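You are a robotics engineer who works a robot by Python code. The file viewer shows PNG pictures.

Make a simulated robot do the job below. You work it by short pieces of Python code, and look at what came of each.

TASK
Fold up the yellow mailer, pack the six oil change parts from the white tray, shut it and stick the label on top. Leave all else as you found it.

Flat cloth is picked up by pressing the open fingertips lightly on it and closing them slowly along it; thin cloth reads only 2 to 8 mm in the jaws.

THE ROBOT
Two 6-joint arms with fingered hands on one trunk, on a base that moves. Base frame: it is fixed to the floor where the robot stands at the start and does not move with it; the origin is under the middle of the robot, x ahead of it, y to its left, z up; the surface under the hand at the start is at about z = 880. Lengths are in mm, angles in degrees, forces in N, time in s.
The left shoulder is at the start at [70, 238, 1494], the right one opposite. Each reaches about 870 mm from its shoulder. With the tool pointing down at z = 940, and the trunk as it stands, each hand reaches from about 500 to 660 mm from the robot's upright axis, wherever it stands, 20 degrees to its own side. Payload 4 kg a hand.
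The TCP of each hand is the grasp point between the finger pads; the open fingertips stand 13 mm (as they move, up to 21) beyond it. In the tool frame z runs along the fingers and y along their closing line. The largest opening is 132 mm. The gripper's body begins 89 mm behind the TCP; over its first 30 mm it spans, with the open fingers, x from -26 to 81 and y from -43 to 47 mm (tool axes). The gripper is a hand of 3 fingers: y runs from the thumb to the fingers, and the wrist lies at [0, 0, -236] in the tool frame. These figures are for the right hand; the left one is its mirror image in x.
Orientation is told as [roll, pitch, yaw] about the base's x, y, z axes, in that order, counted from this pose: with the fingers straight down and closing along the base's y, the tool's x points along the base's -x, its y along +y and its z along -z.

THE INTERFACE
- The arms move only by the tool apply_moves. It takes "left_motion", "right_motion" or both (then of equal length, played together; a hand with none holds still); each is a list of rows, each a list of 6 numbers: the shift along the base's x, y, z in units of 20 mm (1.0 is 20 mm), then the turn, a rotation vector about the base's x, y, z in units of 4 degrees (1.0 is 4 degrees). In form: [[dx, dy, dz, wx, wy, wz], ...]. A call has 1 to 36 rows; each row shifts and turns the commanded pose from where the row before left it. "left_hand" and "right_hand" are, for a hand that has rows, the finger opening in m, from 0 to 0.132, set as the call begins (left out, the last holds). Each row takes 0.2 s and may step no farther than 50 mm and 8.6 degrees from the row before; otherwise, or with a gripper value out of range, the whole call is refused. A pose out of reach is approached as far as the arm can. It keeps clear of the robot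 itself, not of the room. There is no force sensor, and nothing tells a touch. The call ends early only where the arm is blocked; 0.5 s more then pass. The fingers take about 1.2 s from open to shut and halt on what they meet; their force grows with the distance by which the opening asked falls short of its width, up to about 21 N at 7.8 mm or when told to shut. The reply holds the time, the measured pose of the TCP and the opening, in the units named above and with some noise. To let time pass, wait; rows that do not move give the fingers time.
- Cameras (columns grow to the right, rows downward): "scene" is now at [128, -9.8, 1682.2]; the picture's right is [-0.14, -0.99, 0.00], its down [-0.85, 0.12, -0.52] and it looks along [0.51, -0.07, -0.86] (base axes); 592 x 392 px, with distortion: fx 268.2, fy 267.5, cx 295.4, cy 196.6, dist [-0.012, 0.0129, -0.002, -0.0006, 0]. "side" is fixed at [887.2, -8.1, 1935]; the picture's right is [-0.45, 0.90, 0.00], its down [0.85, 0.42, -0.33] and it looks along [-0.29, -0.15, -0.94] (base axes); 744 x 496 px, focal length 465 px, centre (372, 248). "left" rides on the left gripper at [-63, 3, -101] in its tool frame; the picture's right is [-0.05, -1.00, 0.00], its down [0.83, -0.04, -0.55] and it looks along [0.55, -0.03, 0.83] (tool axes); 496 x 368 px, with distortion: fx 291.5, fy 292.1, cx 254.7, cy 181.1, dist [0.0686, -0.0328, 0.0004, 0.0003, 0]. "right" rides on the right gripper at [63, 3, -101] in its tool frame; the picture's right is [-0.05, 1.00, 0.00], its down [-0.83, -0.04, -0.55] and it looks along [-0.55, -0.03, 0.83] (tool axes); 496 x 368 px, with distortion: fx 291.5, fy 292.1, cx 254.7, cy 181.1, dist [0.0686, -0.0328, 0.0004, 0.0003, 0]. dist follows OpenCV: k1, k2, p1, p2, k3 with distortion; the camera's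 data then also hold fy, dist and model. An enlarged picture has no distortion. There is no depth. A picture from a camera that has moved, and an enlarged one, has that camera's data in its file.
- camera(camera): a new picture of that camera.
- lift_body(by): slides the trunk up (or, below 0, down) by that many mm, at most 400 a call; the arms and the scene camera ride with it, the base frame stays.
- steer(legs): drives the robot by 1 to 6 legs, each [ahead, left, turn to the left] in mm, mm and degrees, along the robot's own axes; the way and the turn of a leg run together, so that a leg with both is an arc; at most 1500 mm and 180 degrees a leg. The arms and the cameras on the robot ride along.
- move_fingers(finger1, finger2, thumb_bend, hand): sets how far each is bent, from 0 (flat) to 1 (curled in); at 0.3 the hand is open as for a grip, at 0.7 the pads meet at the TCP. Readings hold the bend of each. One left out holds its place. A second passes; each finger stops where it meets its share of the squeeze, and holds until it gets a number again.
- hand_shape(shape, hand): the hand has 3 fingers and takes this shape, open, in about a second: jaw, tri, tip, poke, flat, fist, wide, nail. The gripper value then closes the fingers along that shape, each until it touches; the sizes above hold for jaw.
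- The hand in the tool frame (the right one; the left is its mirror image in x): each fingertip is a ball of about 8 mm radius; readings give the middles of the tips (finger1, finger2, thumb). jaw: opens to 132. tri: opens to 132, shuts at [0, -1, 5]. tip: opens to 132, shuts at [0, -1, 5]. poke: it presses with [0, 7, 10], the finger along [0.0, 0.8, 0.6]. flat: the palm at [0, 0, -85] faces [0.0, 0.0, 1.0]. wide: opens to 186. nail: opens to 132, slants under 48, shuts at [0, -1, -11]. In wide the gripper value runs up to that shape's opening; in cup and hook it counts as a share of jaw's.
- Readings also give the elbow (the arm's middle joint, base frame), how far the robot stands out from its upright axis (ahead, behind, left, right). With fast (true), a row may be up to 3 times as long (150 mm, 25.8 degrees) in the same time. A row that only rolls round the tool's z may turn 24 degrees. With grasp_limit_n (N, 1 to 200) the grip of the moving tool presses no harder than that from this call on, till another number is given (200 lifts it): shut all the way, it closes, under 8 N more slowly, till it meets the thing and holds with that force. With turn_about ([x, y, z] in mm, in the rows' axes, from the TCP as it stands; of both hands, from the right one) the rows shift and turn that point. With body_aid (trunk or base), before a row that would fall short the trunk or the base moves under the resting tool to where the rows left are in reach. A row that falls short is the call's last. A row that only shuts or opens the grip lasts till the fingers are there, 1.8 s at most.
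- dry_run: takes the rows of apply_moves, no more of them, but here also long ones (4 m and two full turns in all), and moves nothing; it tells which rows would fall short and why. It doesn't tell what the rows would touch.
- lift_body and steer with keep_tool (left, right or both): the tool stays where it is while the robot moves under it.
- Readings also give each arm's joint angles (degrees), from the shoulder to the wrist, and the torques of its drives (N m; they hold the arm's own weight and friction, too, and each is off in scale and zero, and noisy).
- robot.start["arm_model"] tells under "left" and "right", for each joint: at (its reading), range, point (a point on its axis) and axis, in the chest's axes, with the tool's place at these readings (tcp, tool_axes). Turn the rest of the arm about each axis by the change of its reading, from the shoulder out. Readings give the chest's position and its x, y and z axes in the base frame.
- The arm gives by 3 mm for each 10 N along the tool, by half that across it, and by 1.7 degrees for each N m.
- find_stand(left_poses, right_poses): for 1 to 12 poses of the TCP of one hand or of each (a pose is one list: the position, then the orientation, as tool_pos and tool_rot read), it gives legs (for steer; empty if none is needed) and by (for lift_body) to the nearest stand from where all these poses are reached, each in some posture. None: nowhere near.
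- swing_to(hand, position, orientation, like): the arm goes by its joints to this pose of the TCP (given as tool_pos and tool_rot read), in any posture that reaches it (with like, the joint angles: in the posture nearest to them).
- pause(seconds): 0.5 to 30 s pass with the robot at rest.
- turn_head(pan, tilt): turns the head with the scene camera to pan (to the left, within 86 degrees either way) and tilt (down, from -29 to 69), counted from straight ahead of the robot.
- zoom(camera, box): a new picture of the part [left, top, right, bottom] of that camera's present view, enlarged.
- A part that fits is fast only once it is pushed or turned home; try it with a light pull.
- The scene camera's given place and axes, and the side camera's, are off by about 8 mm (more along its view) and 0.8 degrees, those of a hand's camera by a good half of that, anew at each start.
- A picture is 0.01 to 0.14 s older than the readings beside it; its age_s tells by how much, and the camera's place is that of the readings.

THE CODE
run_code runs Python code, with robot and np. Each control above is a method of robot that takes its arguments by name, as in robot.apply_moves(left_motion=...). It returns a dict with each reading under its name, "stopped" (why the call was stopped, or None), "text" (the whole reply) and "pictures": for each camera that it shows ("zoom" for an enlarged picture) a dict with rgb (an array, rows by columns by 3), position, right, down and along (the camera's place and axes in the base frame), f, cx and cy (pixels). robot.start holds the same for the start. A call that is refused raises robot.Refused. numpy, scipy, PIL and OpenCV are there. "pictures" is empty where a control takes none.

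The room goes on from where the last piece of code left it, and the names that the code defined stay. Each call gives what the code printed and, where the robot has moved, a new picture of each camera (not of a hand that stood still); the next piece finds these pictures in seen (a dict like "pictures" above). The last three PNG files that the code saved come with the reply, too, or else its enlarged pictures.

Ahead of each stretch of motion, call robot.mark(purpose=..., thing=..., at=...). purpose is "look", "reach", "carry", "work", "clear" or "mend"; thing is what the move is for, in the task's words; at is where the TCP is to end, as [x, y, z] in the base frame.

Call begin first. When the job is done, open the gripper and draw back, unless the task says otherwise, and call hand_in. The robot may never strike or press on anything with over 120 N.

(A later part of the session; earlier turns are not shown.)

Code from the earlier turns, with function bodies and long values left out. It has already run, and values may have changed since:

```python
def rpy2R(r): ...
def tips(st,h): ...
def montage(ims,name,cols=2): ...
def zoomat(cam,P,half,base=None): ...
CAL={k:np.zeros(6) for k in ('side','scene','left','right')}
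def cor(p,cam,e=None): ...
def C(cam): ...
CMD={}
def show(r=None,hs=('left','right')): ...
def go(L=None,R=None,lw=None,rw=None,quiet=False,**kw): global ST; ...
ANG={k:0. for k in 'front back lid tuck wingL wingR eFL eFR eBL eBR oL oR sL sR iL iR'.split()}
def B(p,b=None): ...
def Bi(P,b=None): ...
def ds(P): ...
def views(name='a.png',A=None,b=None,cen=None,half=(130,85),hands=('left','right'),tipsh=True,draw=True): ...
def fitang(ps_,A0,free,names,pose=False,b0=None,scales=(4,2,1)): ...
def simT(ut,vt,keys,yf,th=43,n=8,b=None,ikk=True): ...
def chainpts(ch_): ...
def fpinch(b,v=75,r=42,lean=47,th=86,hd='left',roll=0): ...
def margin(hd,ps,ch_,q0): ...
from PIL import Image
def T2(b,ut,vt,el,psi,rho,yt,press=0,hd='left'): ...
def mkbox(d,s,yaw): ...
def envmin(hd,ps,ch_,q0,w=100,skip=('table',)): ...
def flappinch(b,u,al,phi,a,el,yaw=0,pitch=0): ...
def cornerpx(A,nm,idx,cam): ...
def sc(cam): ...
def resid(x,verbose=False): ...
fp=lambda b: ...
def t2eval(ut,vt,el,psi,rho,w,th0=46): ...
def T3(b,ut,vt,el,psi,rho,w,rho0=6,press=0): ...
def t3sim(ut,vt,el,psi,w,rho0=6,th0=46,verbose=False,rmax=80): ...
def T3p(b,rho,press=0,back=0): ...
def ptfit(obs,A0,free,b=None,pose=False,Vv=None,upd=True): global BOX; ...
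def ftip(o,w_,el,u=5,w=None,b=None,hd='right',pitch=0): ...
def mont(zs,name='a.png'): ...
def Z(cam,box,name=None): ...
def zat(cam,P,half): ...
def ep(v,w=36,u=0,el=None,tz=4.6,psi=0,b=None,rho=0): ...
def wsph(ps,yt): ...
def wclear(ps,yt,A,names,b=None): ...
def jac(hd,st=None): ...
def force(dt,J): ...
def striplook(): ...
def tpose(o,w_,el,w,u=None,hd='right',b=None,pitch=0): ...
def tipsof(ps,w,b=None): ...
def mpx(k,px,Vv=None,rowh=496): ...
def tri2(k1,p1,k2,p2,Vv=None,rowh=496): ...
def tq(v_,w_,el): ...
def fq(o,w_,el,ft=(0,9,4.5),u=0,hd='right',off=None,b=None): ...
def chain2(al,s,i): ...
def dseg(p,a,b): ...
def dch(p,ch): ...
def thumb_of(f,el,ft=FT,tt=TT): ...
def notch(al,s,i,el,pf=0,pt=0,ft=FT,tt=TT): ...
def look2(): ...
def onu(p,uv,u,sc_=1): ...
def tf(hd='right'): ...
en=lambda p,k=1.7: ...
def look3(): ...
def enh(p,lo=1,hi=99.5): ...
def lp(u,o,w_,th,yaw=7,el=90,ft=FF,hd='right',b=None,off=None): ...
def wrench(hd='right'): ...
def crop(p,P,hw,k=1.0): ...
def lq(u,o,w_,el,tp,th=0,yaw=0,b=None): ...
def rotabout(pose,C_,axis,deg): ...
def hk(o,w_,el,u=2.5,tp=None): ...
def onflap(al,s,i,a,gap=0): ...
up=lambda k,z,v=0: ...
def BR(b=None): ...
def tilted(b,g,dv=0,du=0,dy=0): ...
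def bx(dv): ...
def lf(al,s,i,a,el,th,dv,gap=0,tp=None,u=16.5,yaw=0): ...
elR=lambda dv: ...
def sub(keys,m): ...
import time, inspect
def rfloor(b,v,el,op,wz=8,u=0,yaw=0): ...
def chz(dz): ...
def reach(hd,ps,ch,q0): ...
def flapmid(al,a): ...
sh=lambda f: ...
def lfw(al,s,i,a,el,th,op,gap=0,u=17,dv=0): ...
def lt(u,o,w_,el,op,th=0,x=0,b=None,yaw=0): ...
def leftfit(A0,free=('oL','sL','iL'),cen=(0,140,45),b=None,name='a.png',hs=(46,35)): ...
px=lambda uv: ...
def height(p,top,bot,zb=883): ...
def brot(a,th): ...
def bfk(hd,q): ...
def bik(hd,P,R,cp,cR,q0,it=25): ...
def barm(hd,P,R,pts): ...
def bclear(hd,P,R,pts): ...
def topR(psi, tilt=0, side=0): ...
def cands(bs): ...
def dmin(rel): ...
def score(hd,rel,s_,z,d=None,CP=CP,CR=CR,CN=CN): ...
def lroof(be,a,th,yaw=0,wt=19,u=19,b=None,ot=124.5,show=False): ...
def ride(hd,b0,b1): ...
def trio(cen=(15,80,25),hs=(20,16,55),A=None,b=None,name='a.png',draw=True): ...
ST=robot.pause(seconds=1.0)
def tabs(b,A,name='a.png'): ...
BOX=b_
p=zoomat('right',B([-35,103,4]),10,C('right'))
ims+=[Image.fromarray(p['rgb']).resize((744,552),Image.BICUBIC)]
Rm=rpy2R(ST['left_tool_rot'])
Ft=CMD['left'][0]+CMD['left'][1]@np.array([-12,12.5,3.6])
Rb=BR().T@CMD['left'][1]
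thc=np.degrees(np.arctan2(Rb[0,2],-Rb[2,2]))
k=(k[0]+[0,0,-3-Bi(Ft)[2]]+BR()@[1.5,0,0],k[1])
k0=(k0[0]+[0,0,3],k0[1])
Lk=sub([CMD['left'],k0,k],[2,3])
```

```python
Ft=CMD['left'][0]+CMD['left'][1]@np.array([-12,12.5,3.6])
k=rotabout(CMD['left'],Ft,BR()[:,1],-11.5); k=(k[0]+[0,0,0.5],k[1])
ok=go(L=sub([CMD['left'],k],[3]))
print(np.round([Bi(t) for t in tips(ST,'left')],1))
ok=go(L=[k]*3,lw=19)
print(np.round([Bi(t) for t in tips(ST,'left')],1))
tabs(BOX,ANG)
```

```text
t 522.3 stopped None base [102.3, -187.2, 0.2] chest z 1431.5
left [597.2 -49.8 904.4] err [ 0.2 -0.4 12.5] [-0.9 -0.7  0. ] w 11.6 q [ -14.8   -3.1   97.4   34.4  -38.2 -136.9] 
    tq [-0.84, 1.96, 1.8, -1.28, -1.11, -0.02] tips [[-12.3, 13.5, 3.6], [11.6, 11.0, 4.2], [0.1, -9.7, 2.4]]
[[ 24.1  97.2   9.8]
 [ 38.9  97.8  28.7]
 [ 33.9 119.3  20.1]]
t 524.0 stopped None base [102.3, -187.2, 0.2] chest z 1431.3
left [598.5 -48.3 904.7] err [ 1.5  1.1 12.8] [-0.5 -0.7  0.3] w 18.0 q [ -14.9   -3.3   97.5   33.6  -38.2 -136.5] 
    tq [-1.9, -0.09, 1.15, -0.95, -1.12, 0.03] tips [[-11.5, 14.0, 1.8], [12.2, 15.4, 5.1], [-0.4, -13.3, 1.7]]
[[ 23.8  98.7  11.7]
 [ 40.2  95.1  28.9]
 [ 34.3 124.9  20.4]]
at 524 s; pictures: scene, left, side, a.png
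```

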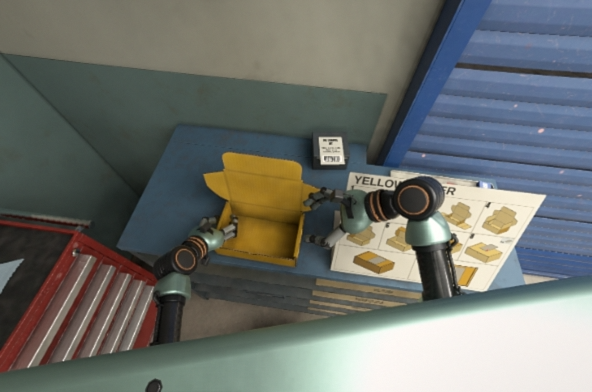

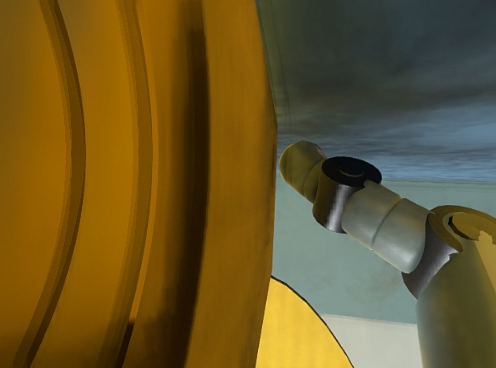

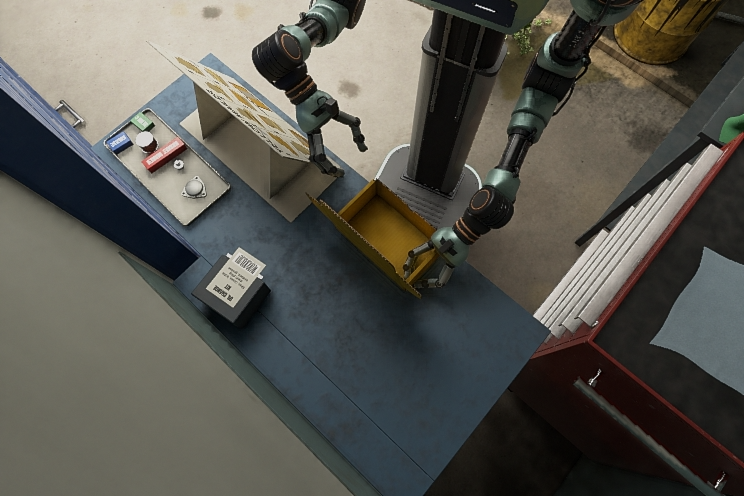

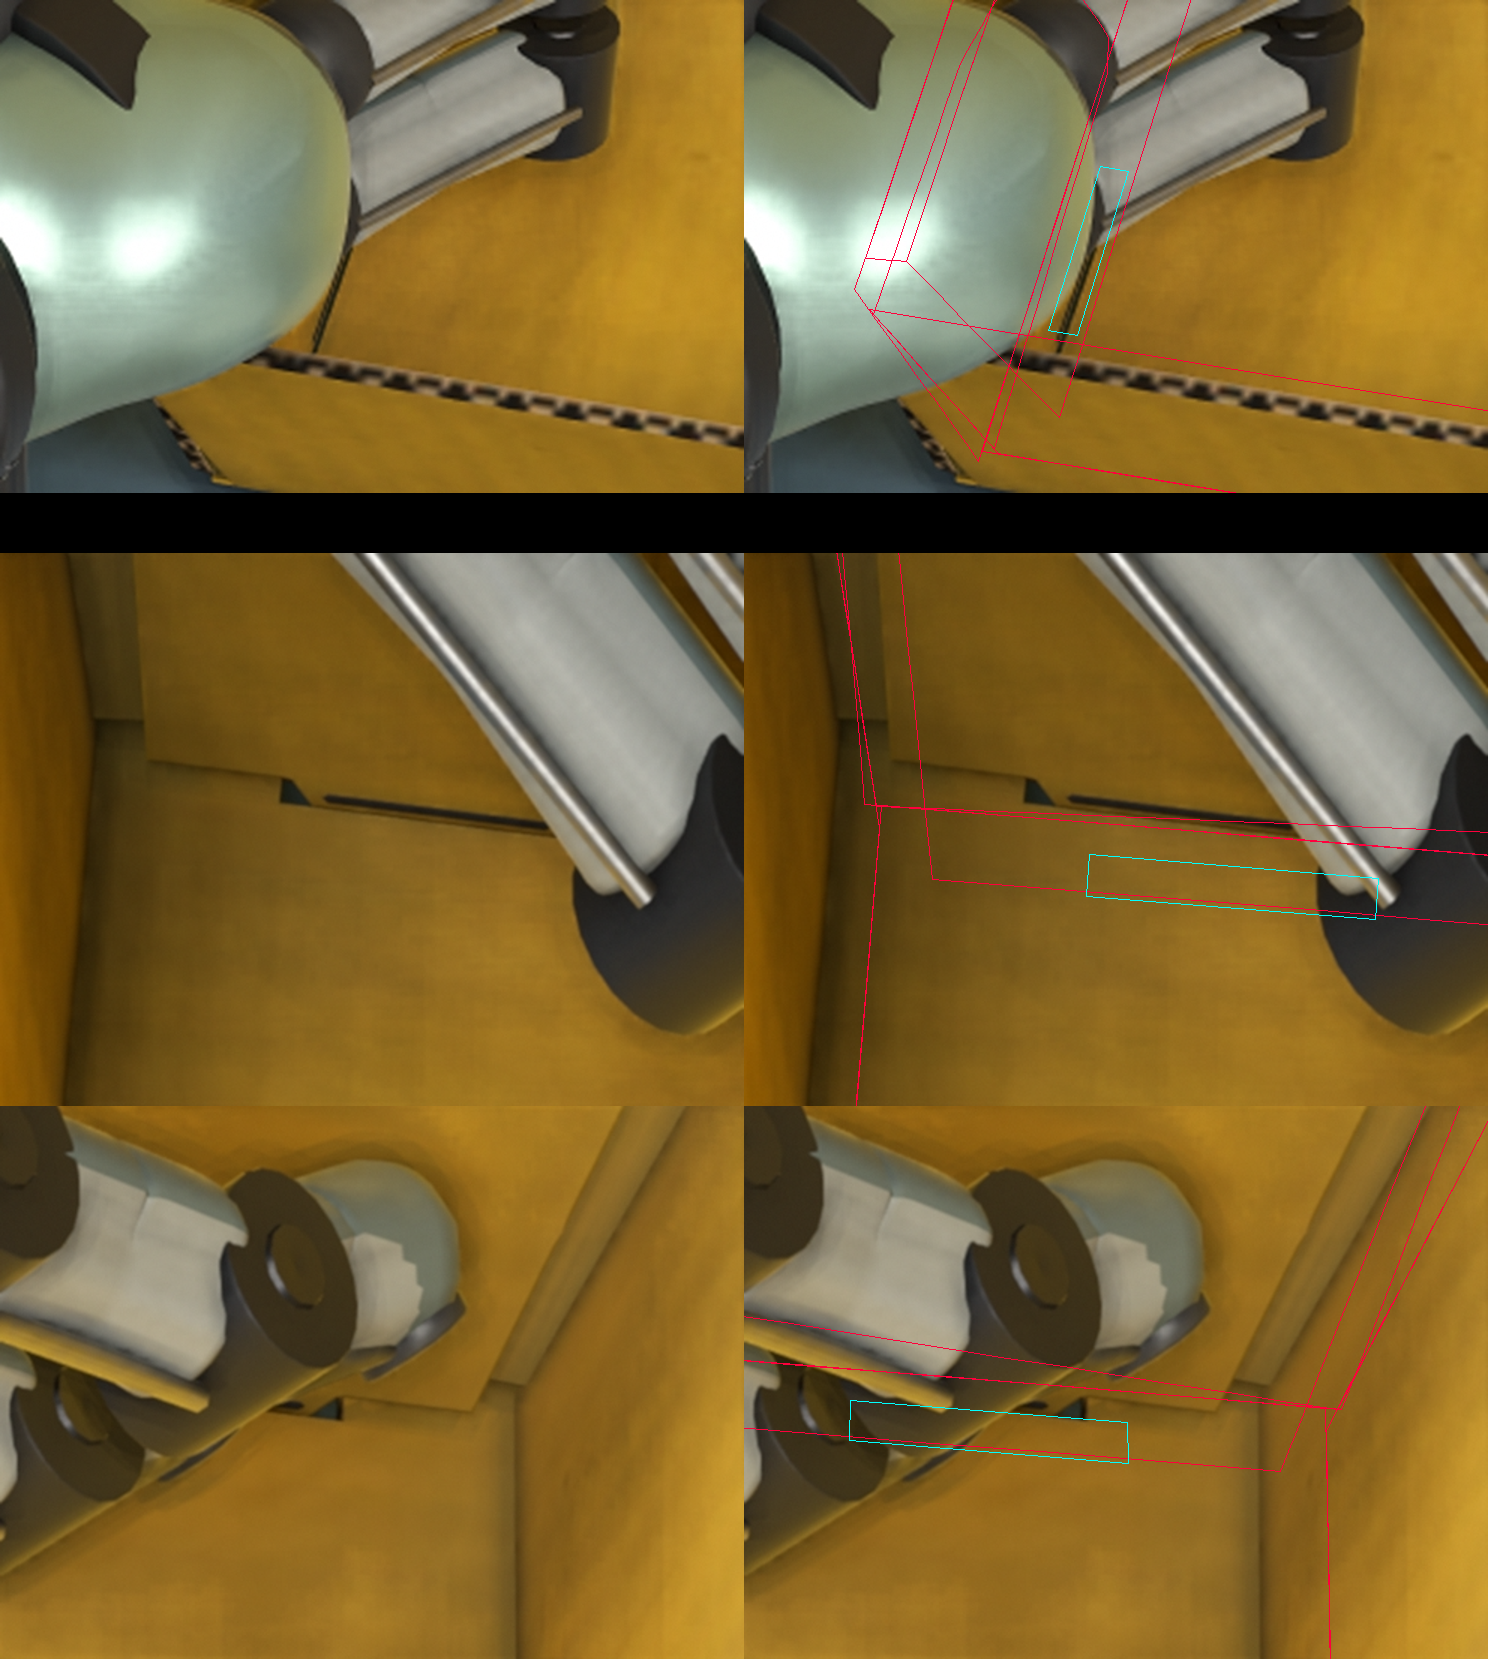

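```python
Pm=np.array(ST['left_tool_pos']);Rm=rpy2R(ST['left_tool_rot'])
raw=robot.camera(camera='left')['pictures']['left']
print('raw',((np.array(raw['position'])-Pm)@Rm).round(1),Bi(raw['position']).round(1),'cal',((C('left')['position']-Pm)@Rm).round(1))
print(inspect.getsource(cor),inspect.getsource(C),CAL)
ims=[]
p=zat('scene',B([-65,112,45]),14); ims+=[Image.fromarray(p['rgb']).resize((744,496),Image.BICUBIC)]
p=zat('side',B([-45,112,60]),14); ims+=[Image.fromarray(p['rgb']).resize((744,496),Image.BICUBIC)]
p=zoomat('right',B([-45,105,45]),45,C('right'));ims+=[Image.fromarray(p['rgb']).resize((744,552),Image.BICUBIC)]
p=zoomat('left',Pm+Rm@np.array([0,0,0.]),150,C('left'));ims+=[Image.fromarray(p['rgb']).resize((744,552),Image.BICUBIC)]
montage(ims,'a.png')
```

```text
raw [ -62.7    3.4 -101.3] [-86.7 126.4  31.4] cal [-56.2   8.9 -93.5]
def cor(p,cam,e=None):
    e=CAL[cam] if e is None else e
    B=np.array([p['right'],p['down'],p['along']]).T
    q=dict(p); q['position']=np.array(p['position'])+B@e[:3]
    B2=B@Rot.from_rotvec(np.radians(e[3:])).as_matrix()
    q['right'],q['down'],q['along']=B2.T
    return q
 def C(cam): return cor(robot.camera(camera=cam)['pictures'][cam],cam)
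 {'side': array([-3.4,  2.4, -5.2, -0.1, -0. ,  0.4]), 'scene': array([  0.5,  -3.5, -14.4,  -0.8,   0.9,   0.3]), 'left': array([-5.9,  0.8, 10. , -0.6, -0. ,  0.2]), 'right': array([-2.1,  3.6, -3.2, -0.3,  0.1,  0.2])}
at 524 s; pictures: a.png
```

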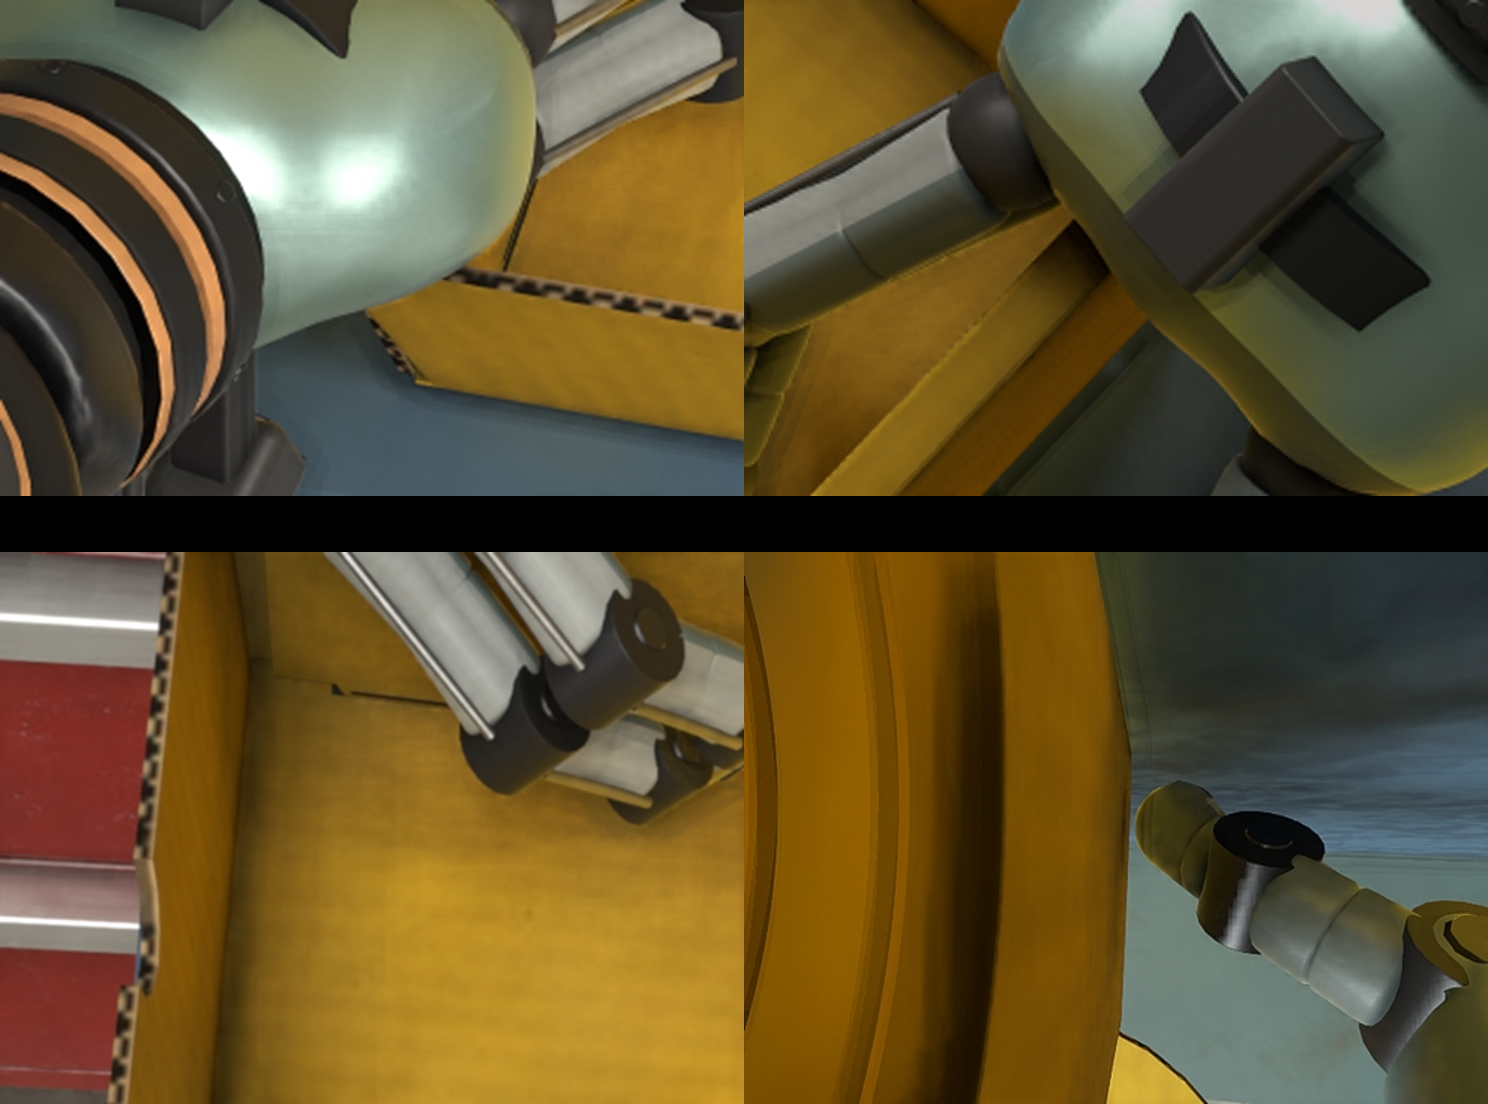

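```python
Ft=CMD['left'][0]+CMD['left'][1]@np.array([-12,12.5,3.6])
k=rotabout(CMD['left'],Ft,BR()[:,1],-1.5); k=(k[0]+[0,0,5.5],k[1])
robot.mark(purpose="clear",thing="yellow mailer (let go of the left wall)",at=[float(x) for x in k[0]])
ok=go(L=sub([CMD['left'],k],[2])+[k]*2,lw=46)
print(np.round([Bi(t) for t in tips(ST,'left')],1))
tabs(BOX,ANG)
```

```text
t 525.3 stopped None base [102.3, -187.3, 0.2] chest z 1431.6
left [594.9 -47.6 905.8] err [-1.8  1.8  8.2] [-0.4  0.1 -0.1] w 54.6 q [ -15.5   -3.1   97.9   35.   -37.6 -137.9] 
    tq [2.23, 0.62, 4.79, -0.2, 0.15, -0.12] tips [[-11.8, 48.0, 4.9], [11.9, 31.4, 5.4], [0.4, -31.7, 4.6]]
[[ 17.2  64.4  11.1]
 [ 33.9  78.8  29.9]
 [ 36.5 142.2  20.3]]
at 526 s; pictures: scene, left, side, a.png
```

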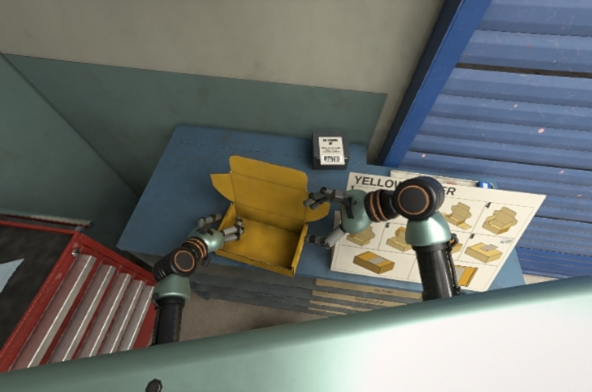

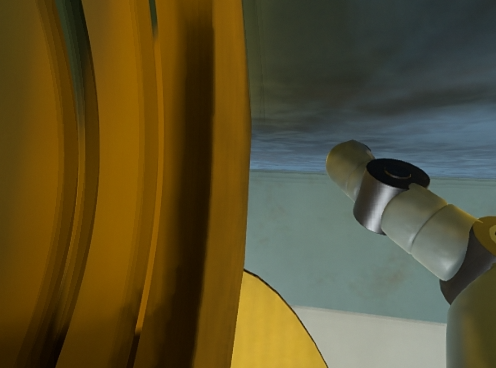

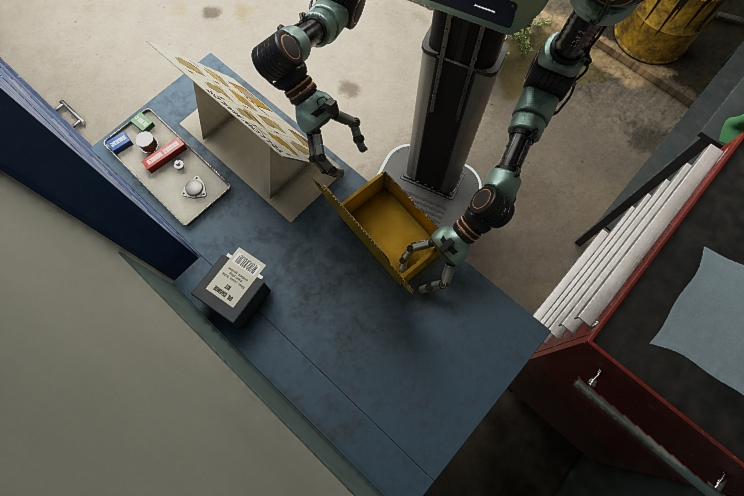

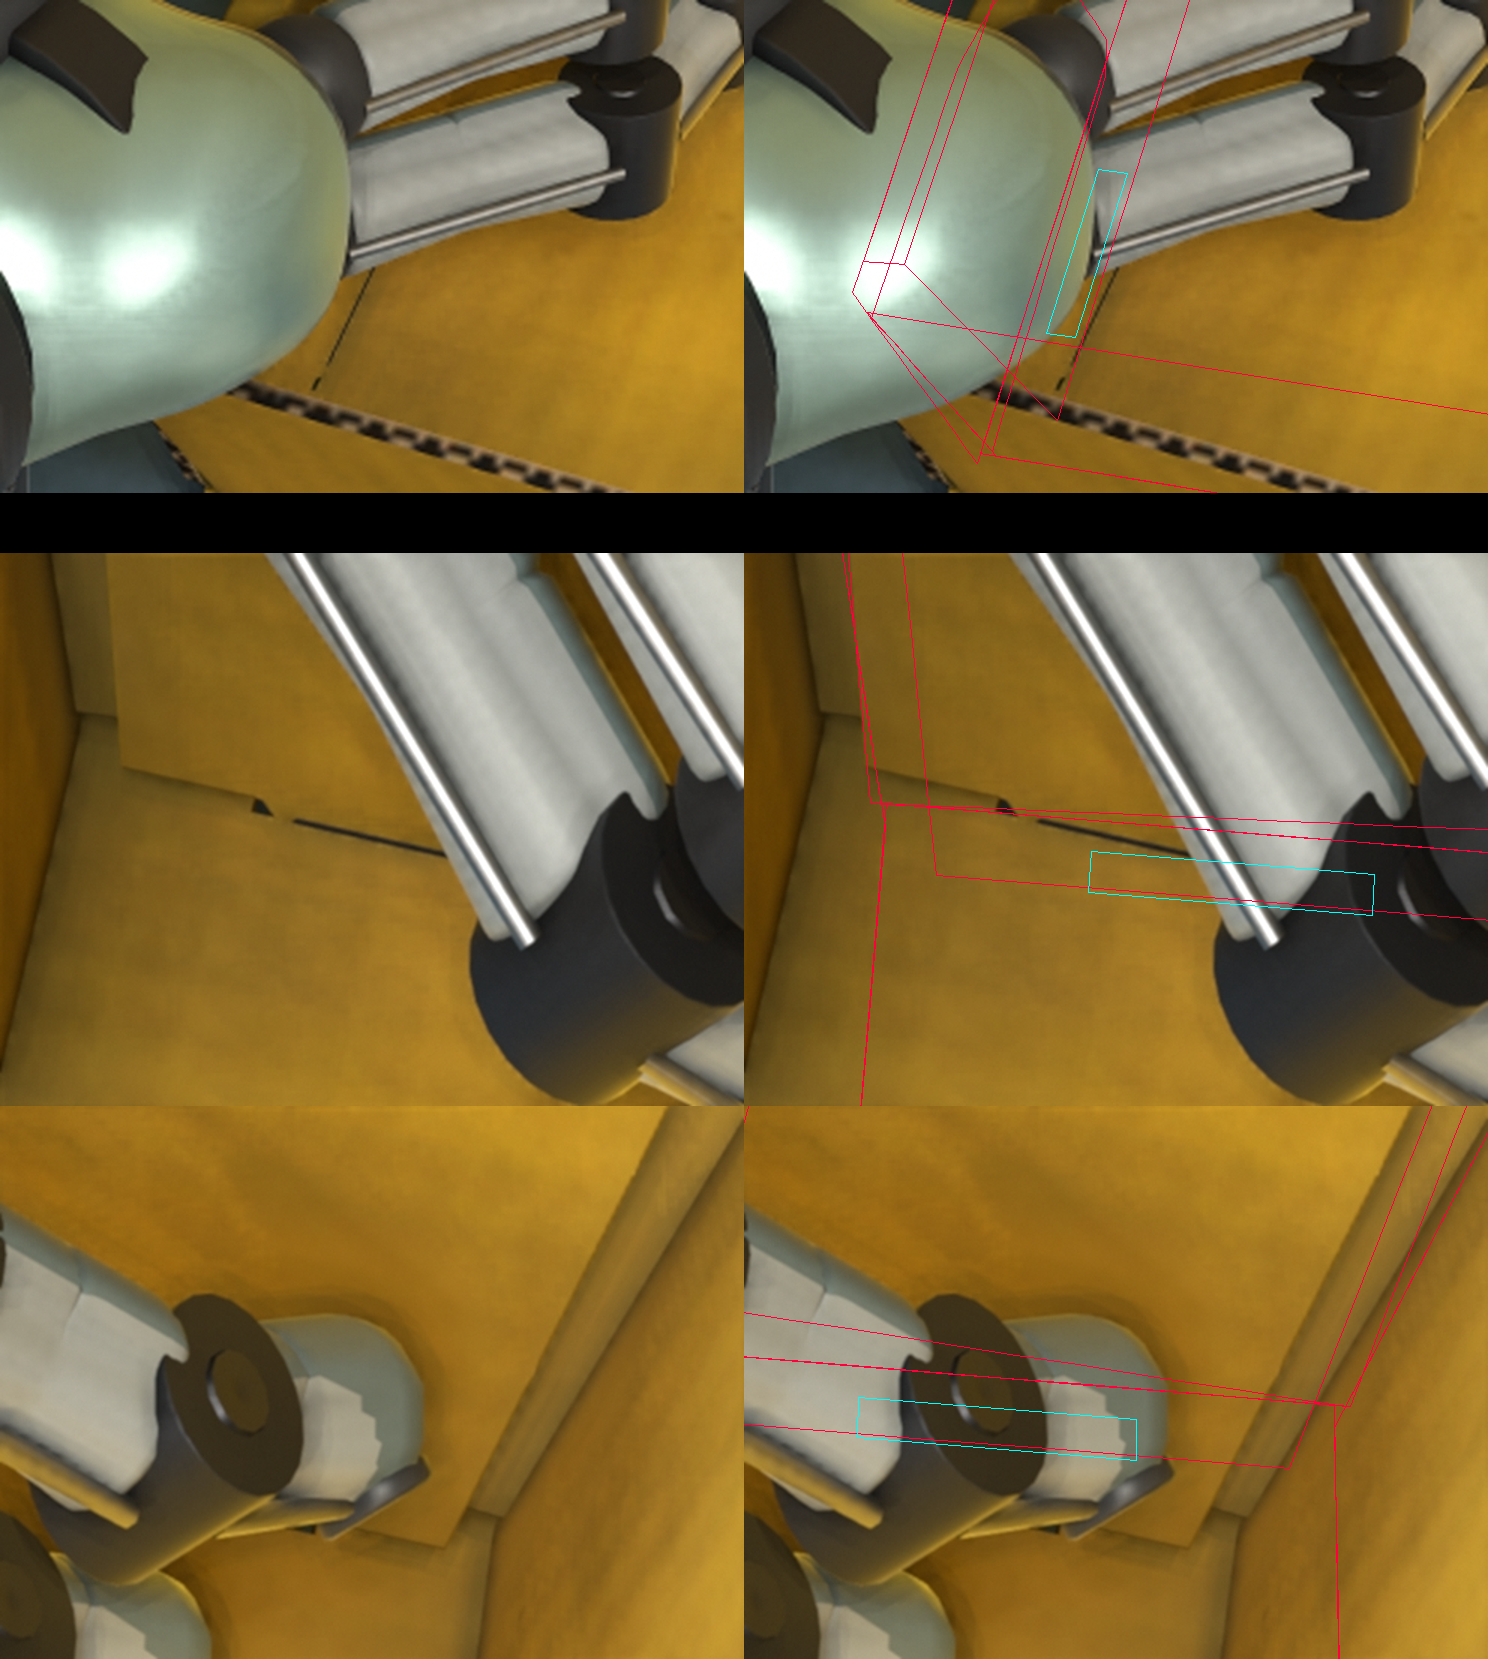

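```python
V=views('a.png',ANG,BOX,draw=False,hands=())
g=dict(c=BOX['c']+[-15,-3,0],yaw=BOX['yaw']-8)
A_,b_=fitang([V['side'],V['scene']],ANG,[],['lid','tuck','wingR','wingL','oR','front'],pose=True,b0=g,scales=(6,4,2,1))
print(np.round([Bi(t,b_) for t in tips(ST,'left')],1)); print('corners d',[ds(B([-68.5,v,0],b_)).round() for v in (115,-115)])
V=views('a.png',A_,b_,cen=B([0,0,30],b_),half=(85,60))
```

```text
{} [ 519.9 -150.8  -23.9] inliers 0.25
[[ 21.8  76.7  11.1]
 [ 36.7  93.   29.9]
 [ 32.1 156.2  20.3]]
corners d [array([ 23., 303., 883.]), array([-10., 531., 883.])]
at 526 s; pictures: a.png
```

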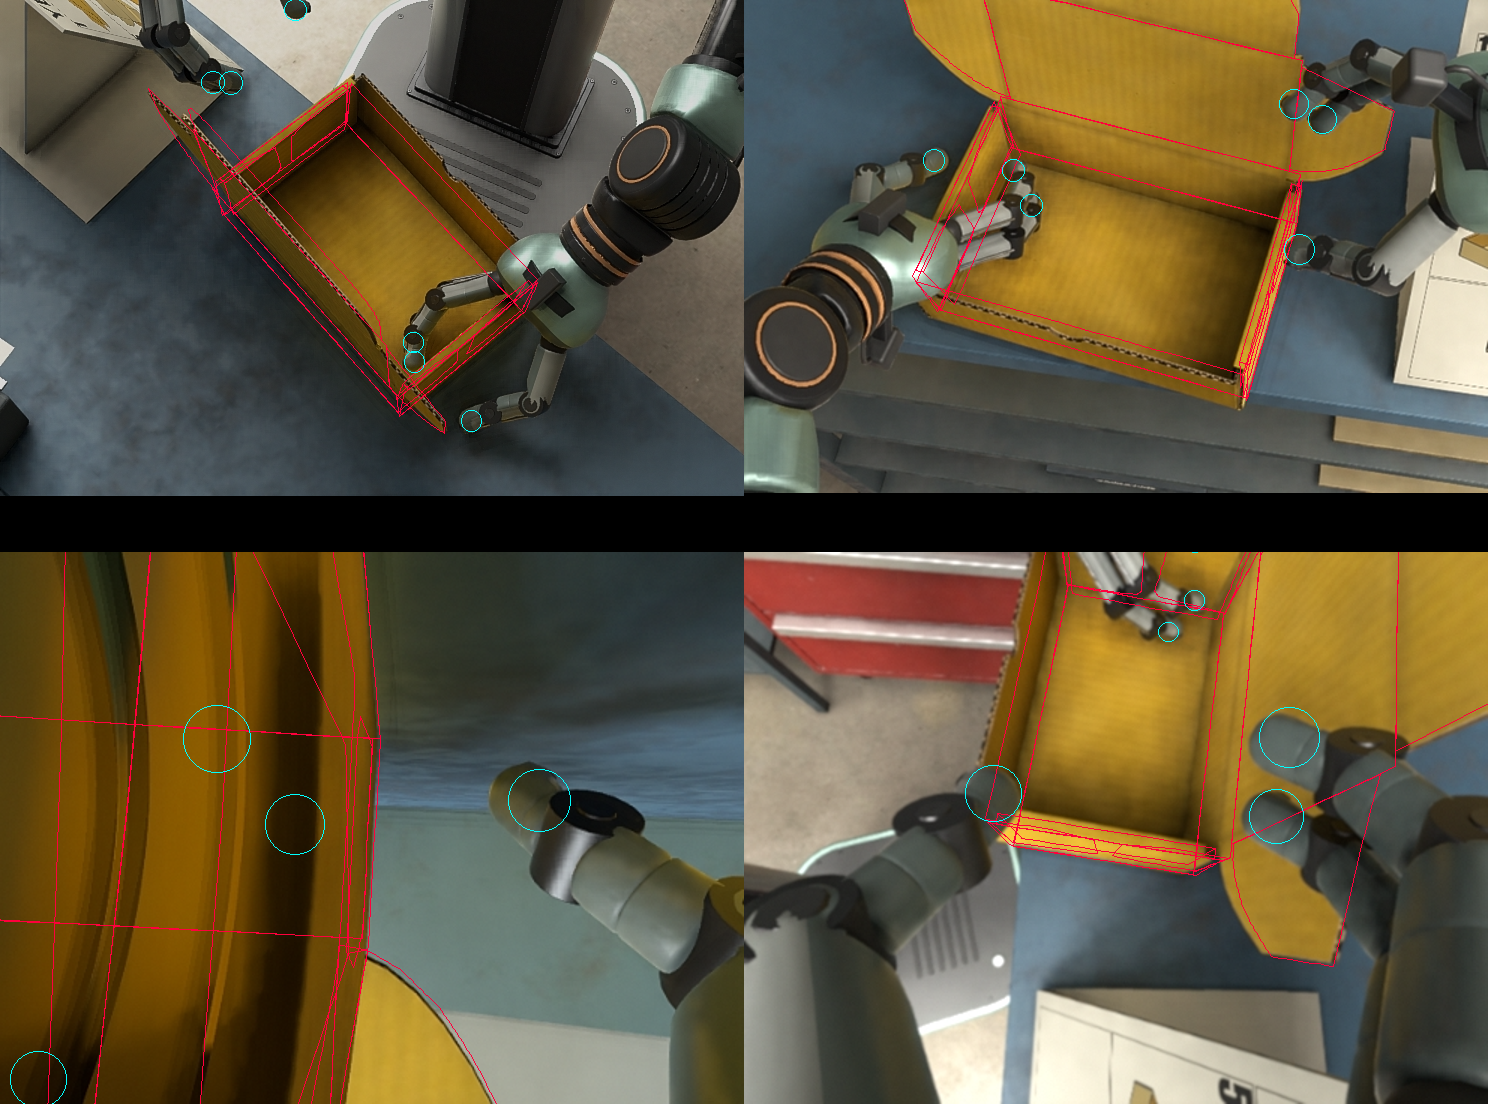

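```python
print(np.round([Bi(t,b_) for t in tips(ST,'right')],1))
Ft=CMD['left'][0]+CMD['left'][1]@np.array([-12,48,4.9])
k1=(CMD['left'][0]+[0,0,-6],CMD['left'][1])
k=rotabout(k1,Ft+[0,0,-6],BR(b_)[:,1],10); k=(k[0]+[0,0,-1],k[1])
robot.mark(purpose="mend",thing="yellow mailer (free its corner from the left palm)",at=[float(x) for x in k[0]])
ok=go(L=[k1]+sub([k1,k],[4]))
print(np.round([Bi(t,b_) for t in tips(ST,'left')],1))
V=views('a.png',A_,b_,cen=B([0,0,30],b_),half=(85,60))
```

```text
[[  45.3 -107.3  213.1]
 [  49.7 -123.9  196.2]
 [ -31.9 -131.   197.4]]
t 527.3 stopped None base [102.3, -187.3, 0.2] chest z 1431.5
left [599.8 -51.8 908.2] err [ 1.2 -1.6 18.7] [-2.3 -0.9  0.5] w 47.4 q [ -11.8   -4.9   99.7   23.   -49.1 -126.9] 
    tq [-3.48, 3.53, -3.31, -3.09, -1.86, -0.7] tips [[-11.3, 33.9, 4.9], [11.9, 31.4, 5.4], [0.4, -31.7, 4.6]]
[[ 27.6  88.7  15.3]
 [ 44.1  91.3  31.6]
 [ 37.5 154.3  21.2]]
at 527 s; pictures: scene, left, side, a.png
```

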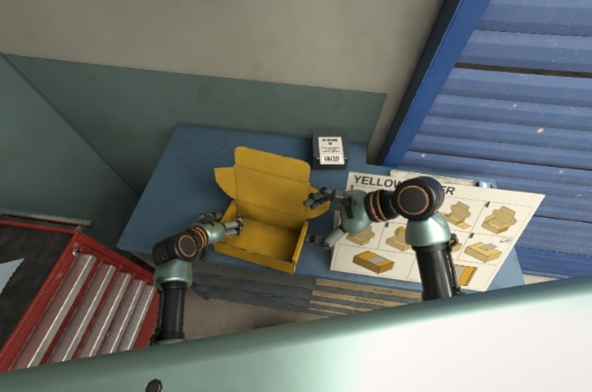

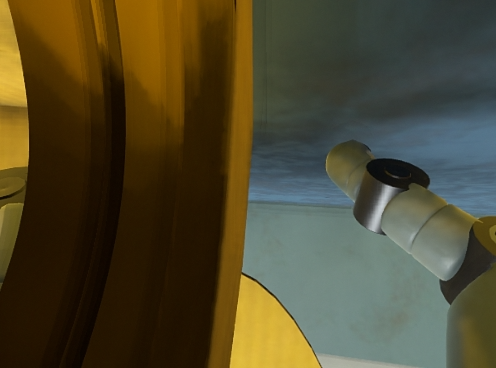

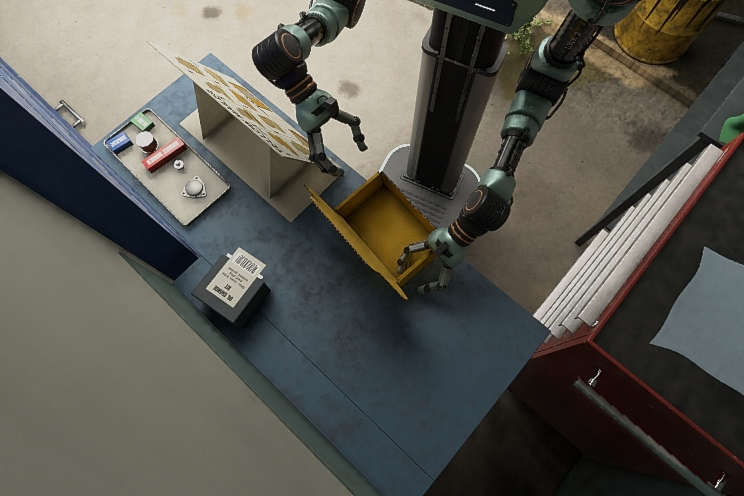

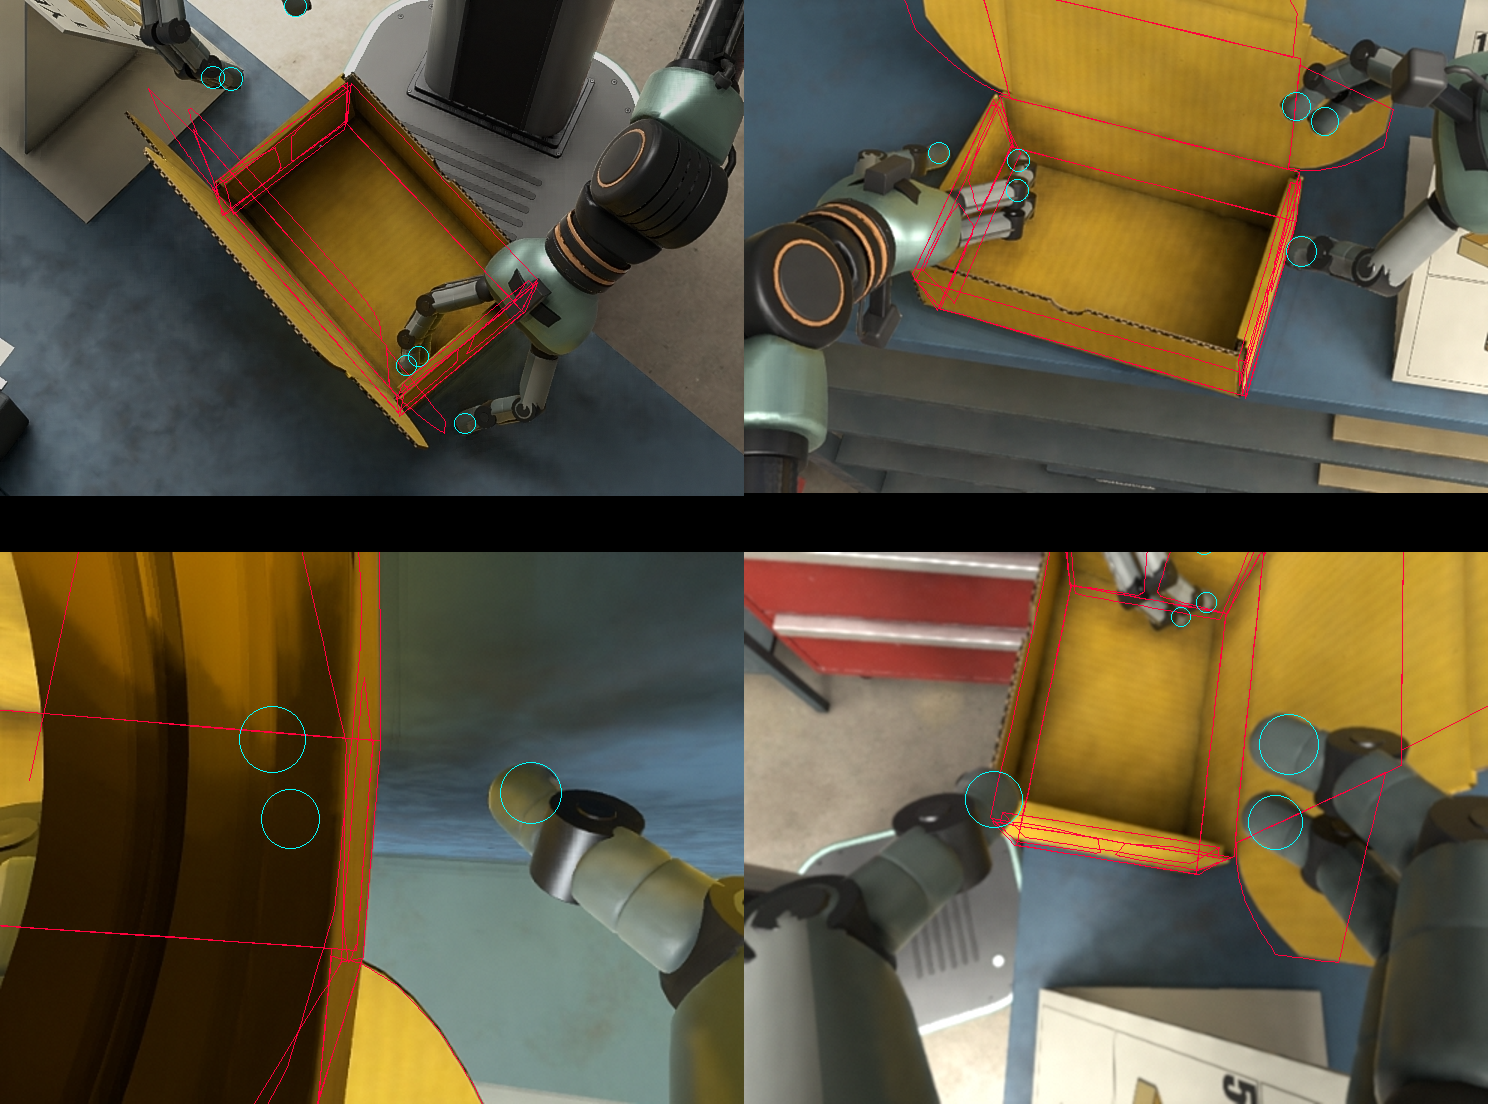

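```python
p0=C('left')
ST=robot.pause(seconds=2.5); show(hs=['left'])
p1=C('left')
print(np.round([Bi(t,b_) for t in tips(ST,'left')],1))
ims=[Image.fromarray(p['rgb']).resize((744,552)) for p in (p0,p1)]
p=zat('scene',B([-65,112,55],b_),14); ims+=[Image.fromarray(p['rgb']).resize((744,496),Image.BICUBIC)]
p=zoomat('right',B([-35,105,25],b_),40,C('right'));ims+=[Image.fromarray(p['rgb']).resize((744,552),Image.BICUBIC)]
montage(ims,'a.png')
```

```text
t 529.8 stopped None base [102.3, -187.3, 0.2] chest z 1431.4
left [599.6 -52.1 908.3] err [ 1.  -1.9 18.8] [-2.4 -0.9  0.2] w 47.0 q [ -11.8   -4.8   99.7   23.4  -49.2 -127.1] 
    tq [-2.65, 3.68, -2.64, -3.11, -1.67, -0.49] tips [[-11.3, 33.9, 4.9], [11.9, 31.4, 5.4], [0.4, -31.7, 4.6]]
[[ 27.4  88.3  15.4]
 [ 43.9  90.9  31.7]
 [ 37.6 153.9  21.2]]
at 530 s; pictures: scene, side, a.png
```

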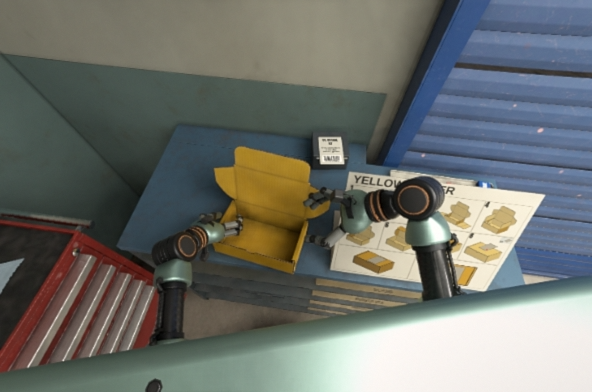

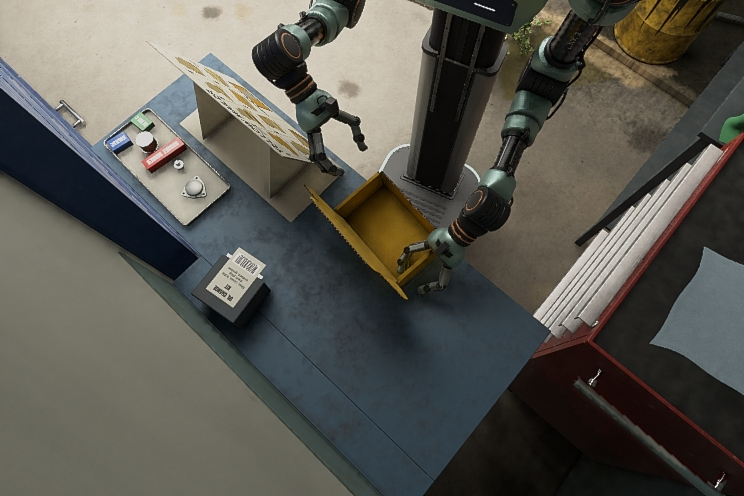

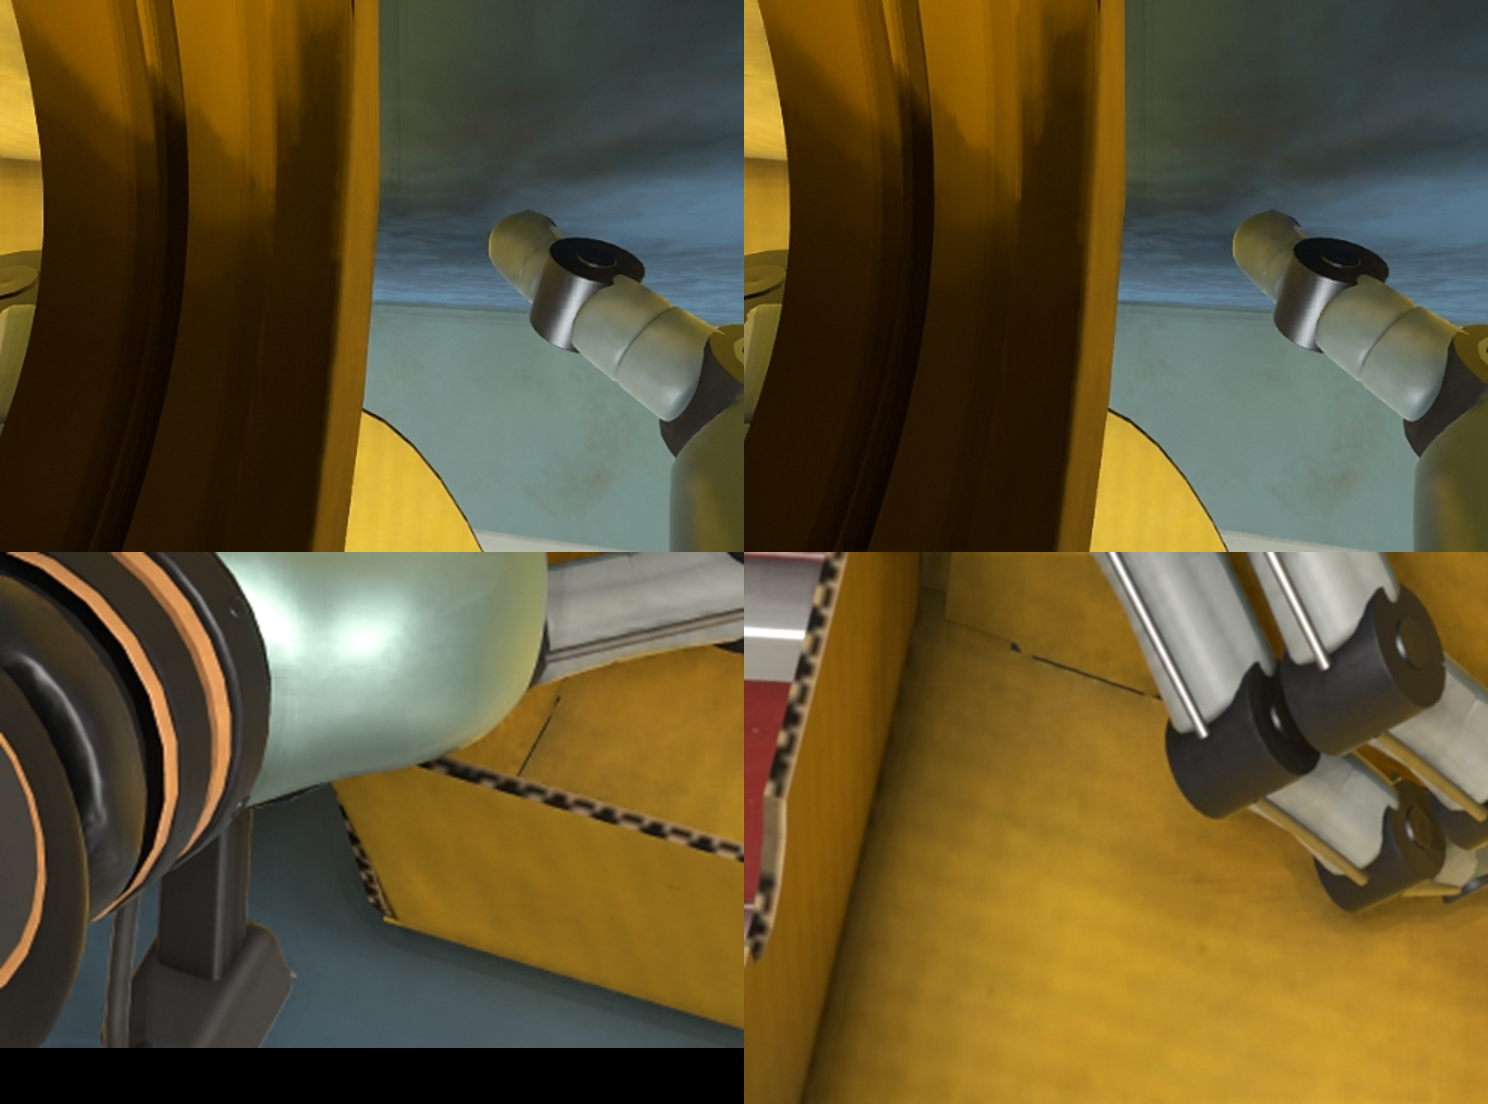

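```python
Ft=CMD['left'][0]+CMD['left'][1]@np.array([-12,34,4.9])
k=rotabout(CMD['left'],Ft,BR(b_)[:,1],-10); k=(k[0]+[0,0,3],k[1])
ok=go(L=sub([CMD['left'],k],[3]))
print(np.round([Bi(t,b_) for t in tips(ST,'left')],1),ST['left_bend'])
ST=robot.move_fingers(finger1=0.71,hand='left'); show(hs=['left'])
print(np.round([Bi(t,b_) for t in tips(ST,'left')],1),ST['left_bend'])
V=views('a.png',A_,b_,cen=B([0,0,30],b_),half=(85,60))
```

```text
t 530.8 stopped None base [102.3, -187.2, 0.2] chest z 1430.1
left [595.8 -51.2 904.7] err [-0.9 -1.9 11.2] [-1.4 -0.2 -0.6] w 46.6 q [ -15.3   -2.5   97.    38.   -37.2 -139.6] 
    tq [1.34, 1.21, 2.95, -1.4, 0.08, -0.26] tips [[-12.8, 32.9, 5.1], [11.9, 31.4, 5.4], [0.4, -31.7, 4.6]]
[[ 24.2  88.8   9.3]
 [ 38.6  90.   29.4]
 [ 34.7 153.2  18.8]] [0.55, 0.56, 0.56]
t 531.7 stopped None base [102.3, -187.2, 0.2] chest z 1431.7
left [596.3 -49.3 904.2] err [-0.4  0.  10.7] [-1.1 -0.3 -0.4] w 52.4 q [ -15.3   -2.7   97.1   37.3  -37.  -139.3] 
    tq [0.25, 1.09, 2.7, -1.13, -0.37, -0.2] tips [[-12.5, 34.6, 4.9], [11.9, 31.4, 5.4], [0.4, -31.7, 4.6]]
[[ 24.   89.1   9. ]
 [ 38.5  92.   28.7]
 [ 34.3 155.2  18.5]] [0.54, 0.56, 0.56]
at 532 s; pictures: scene, left, side, a.png
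```

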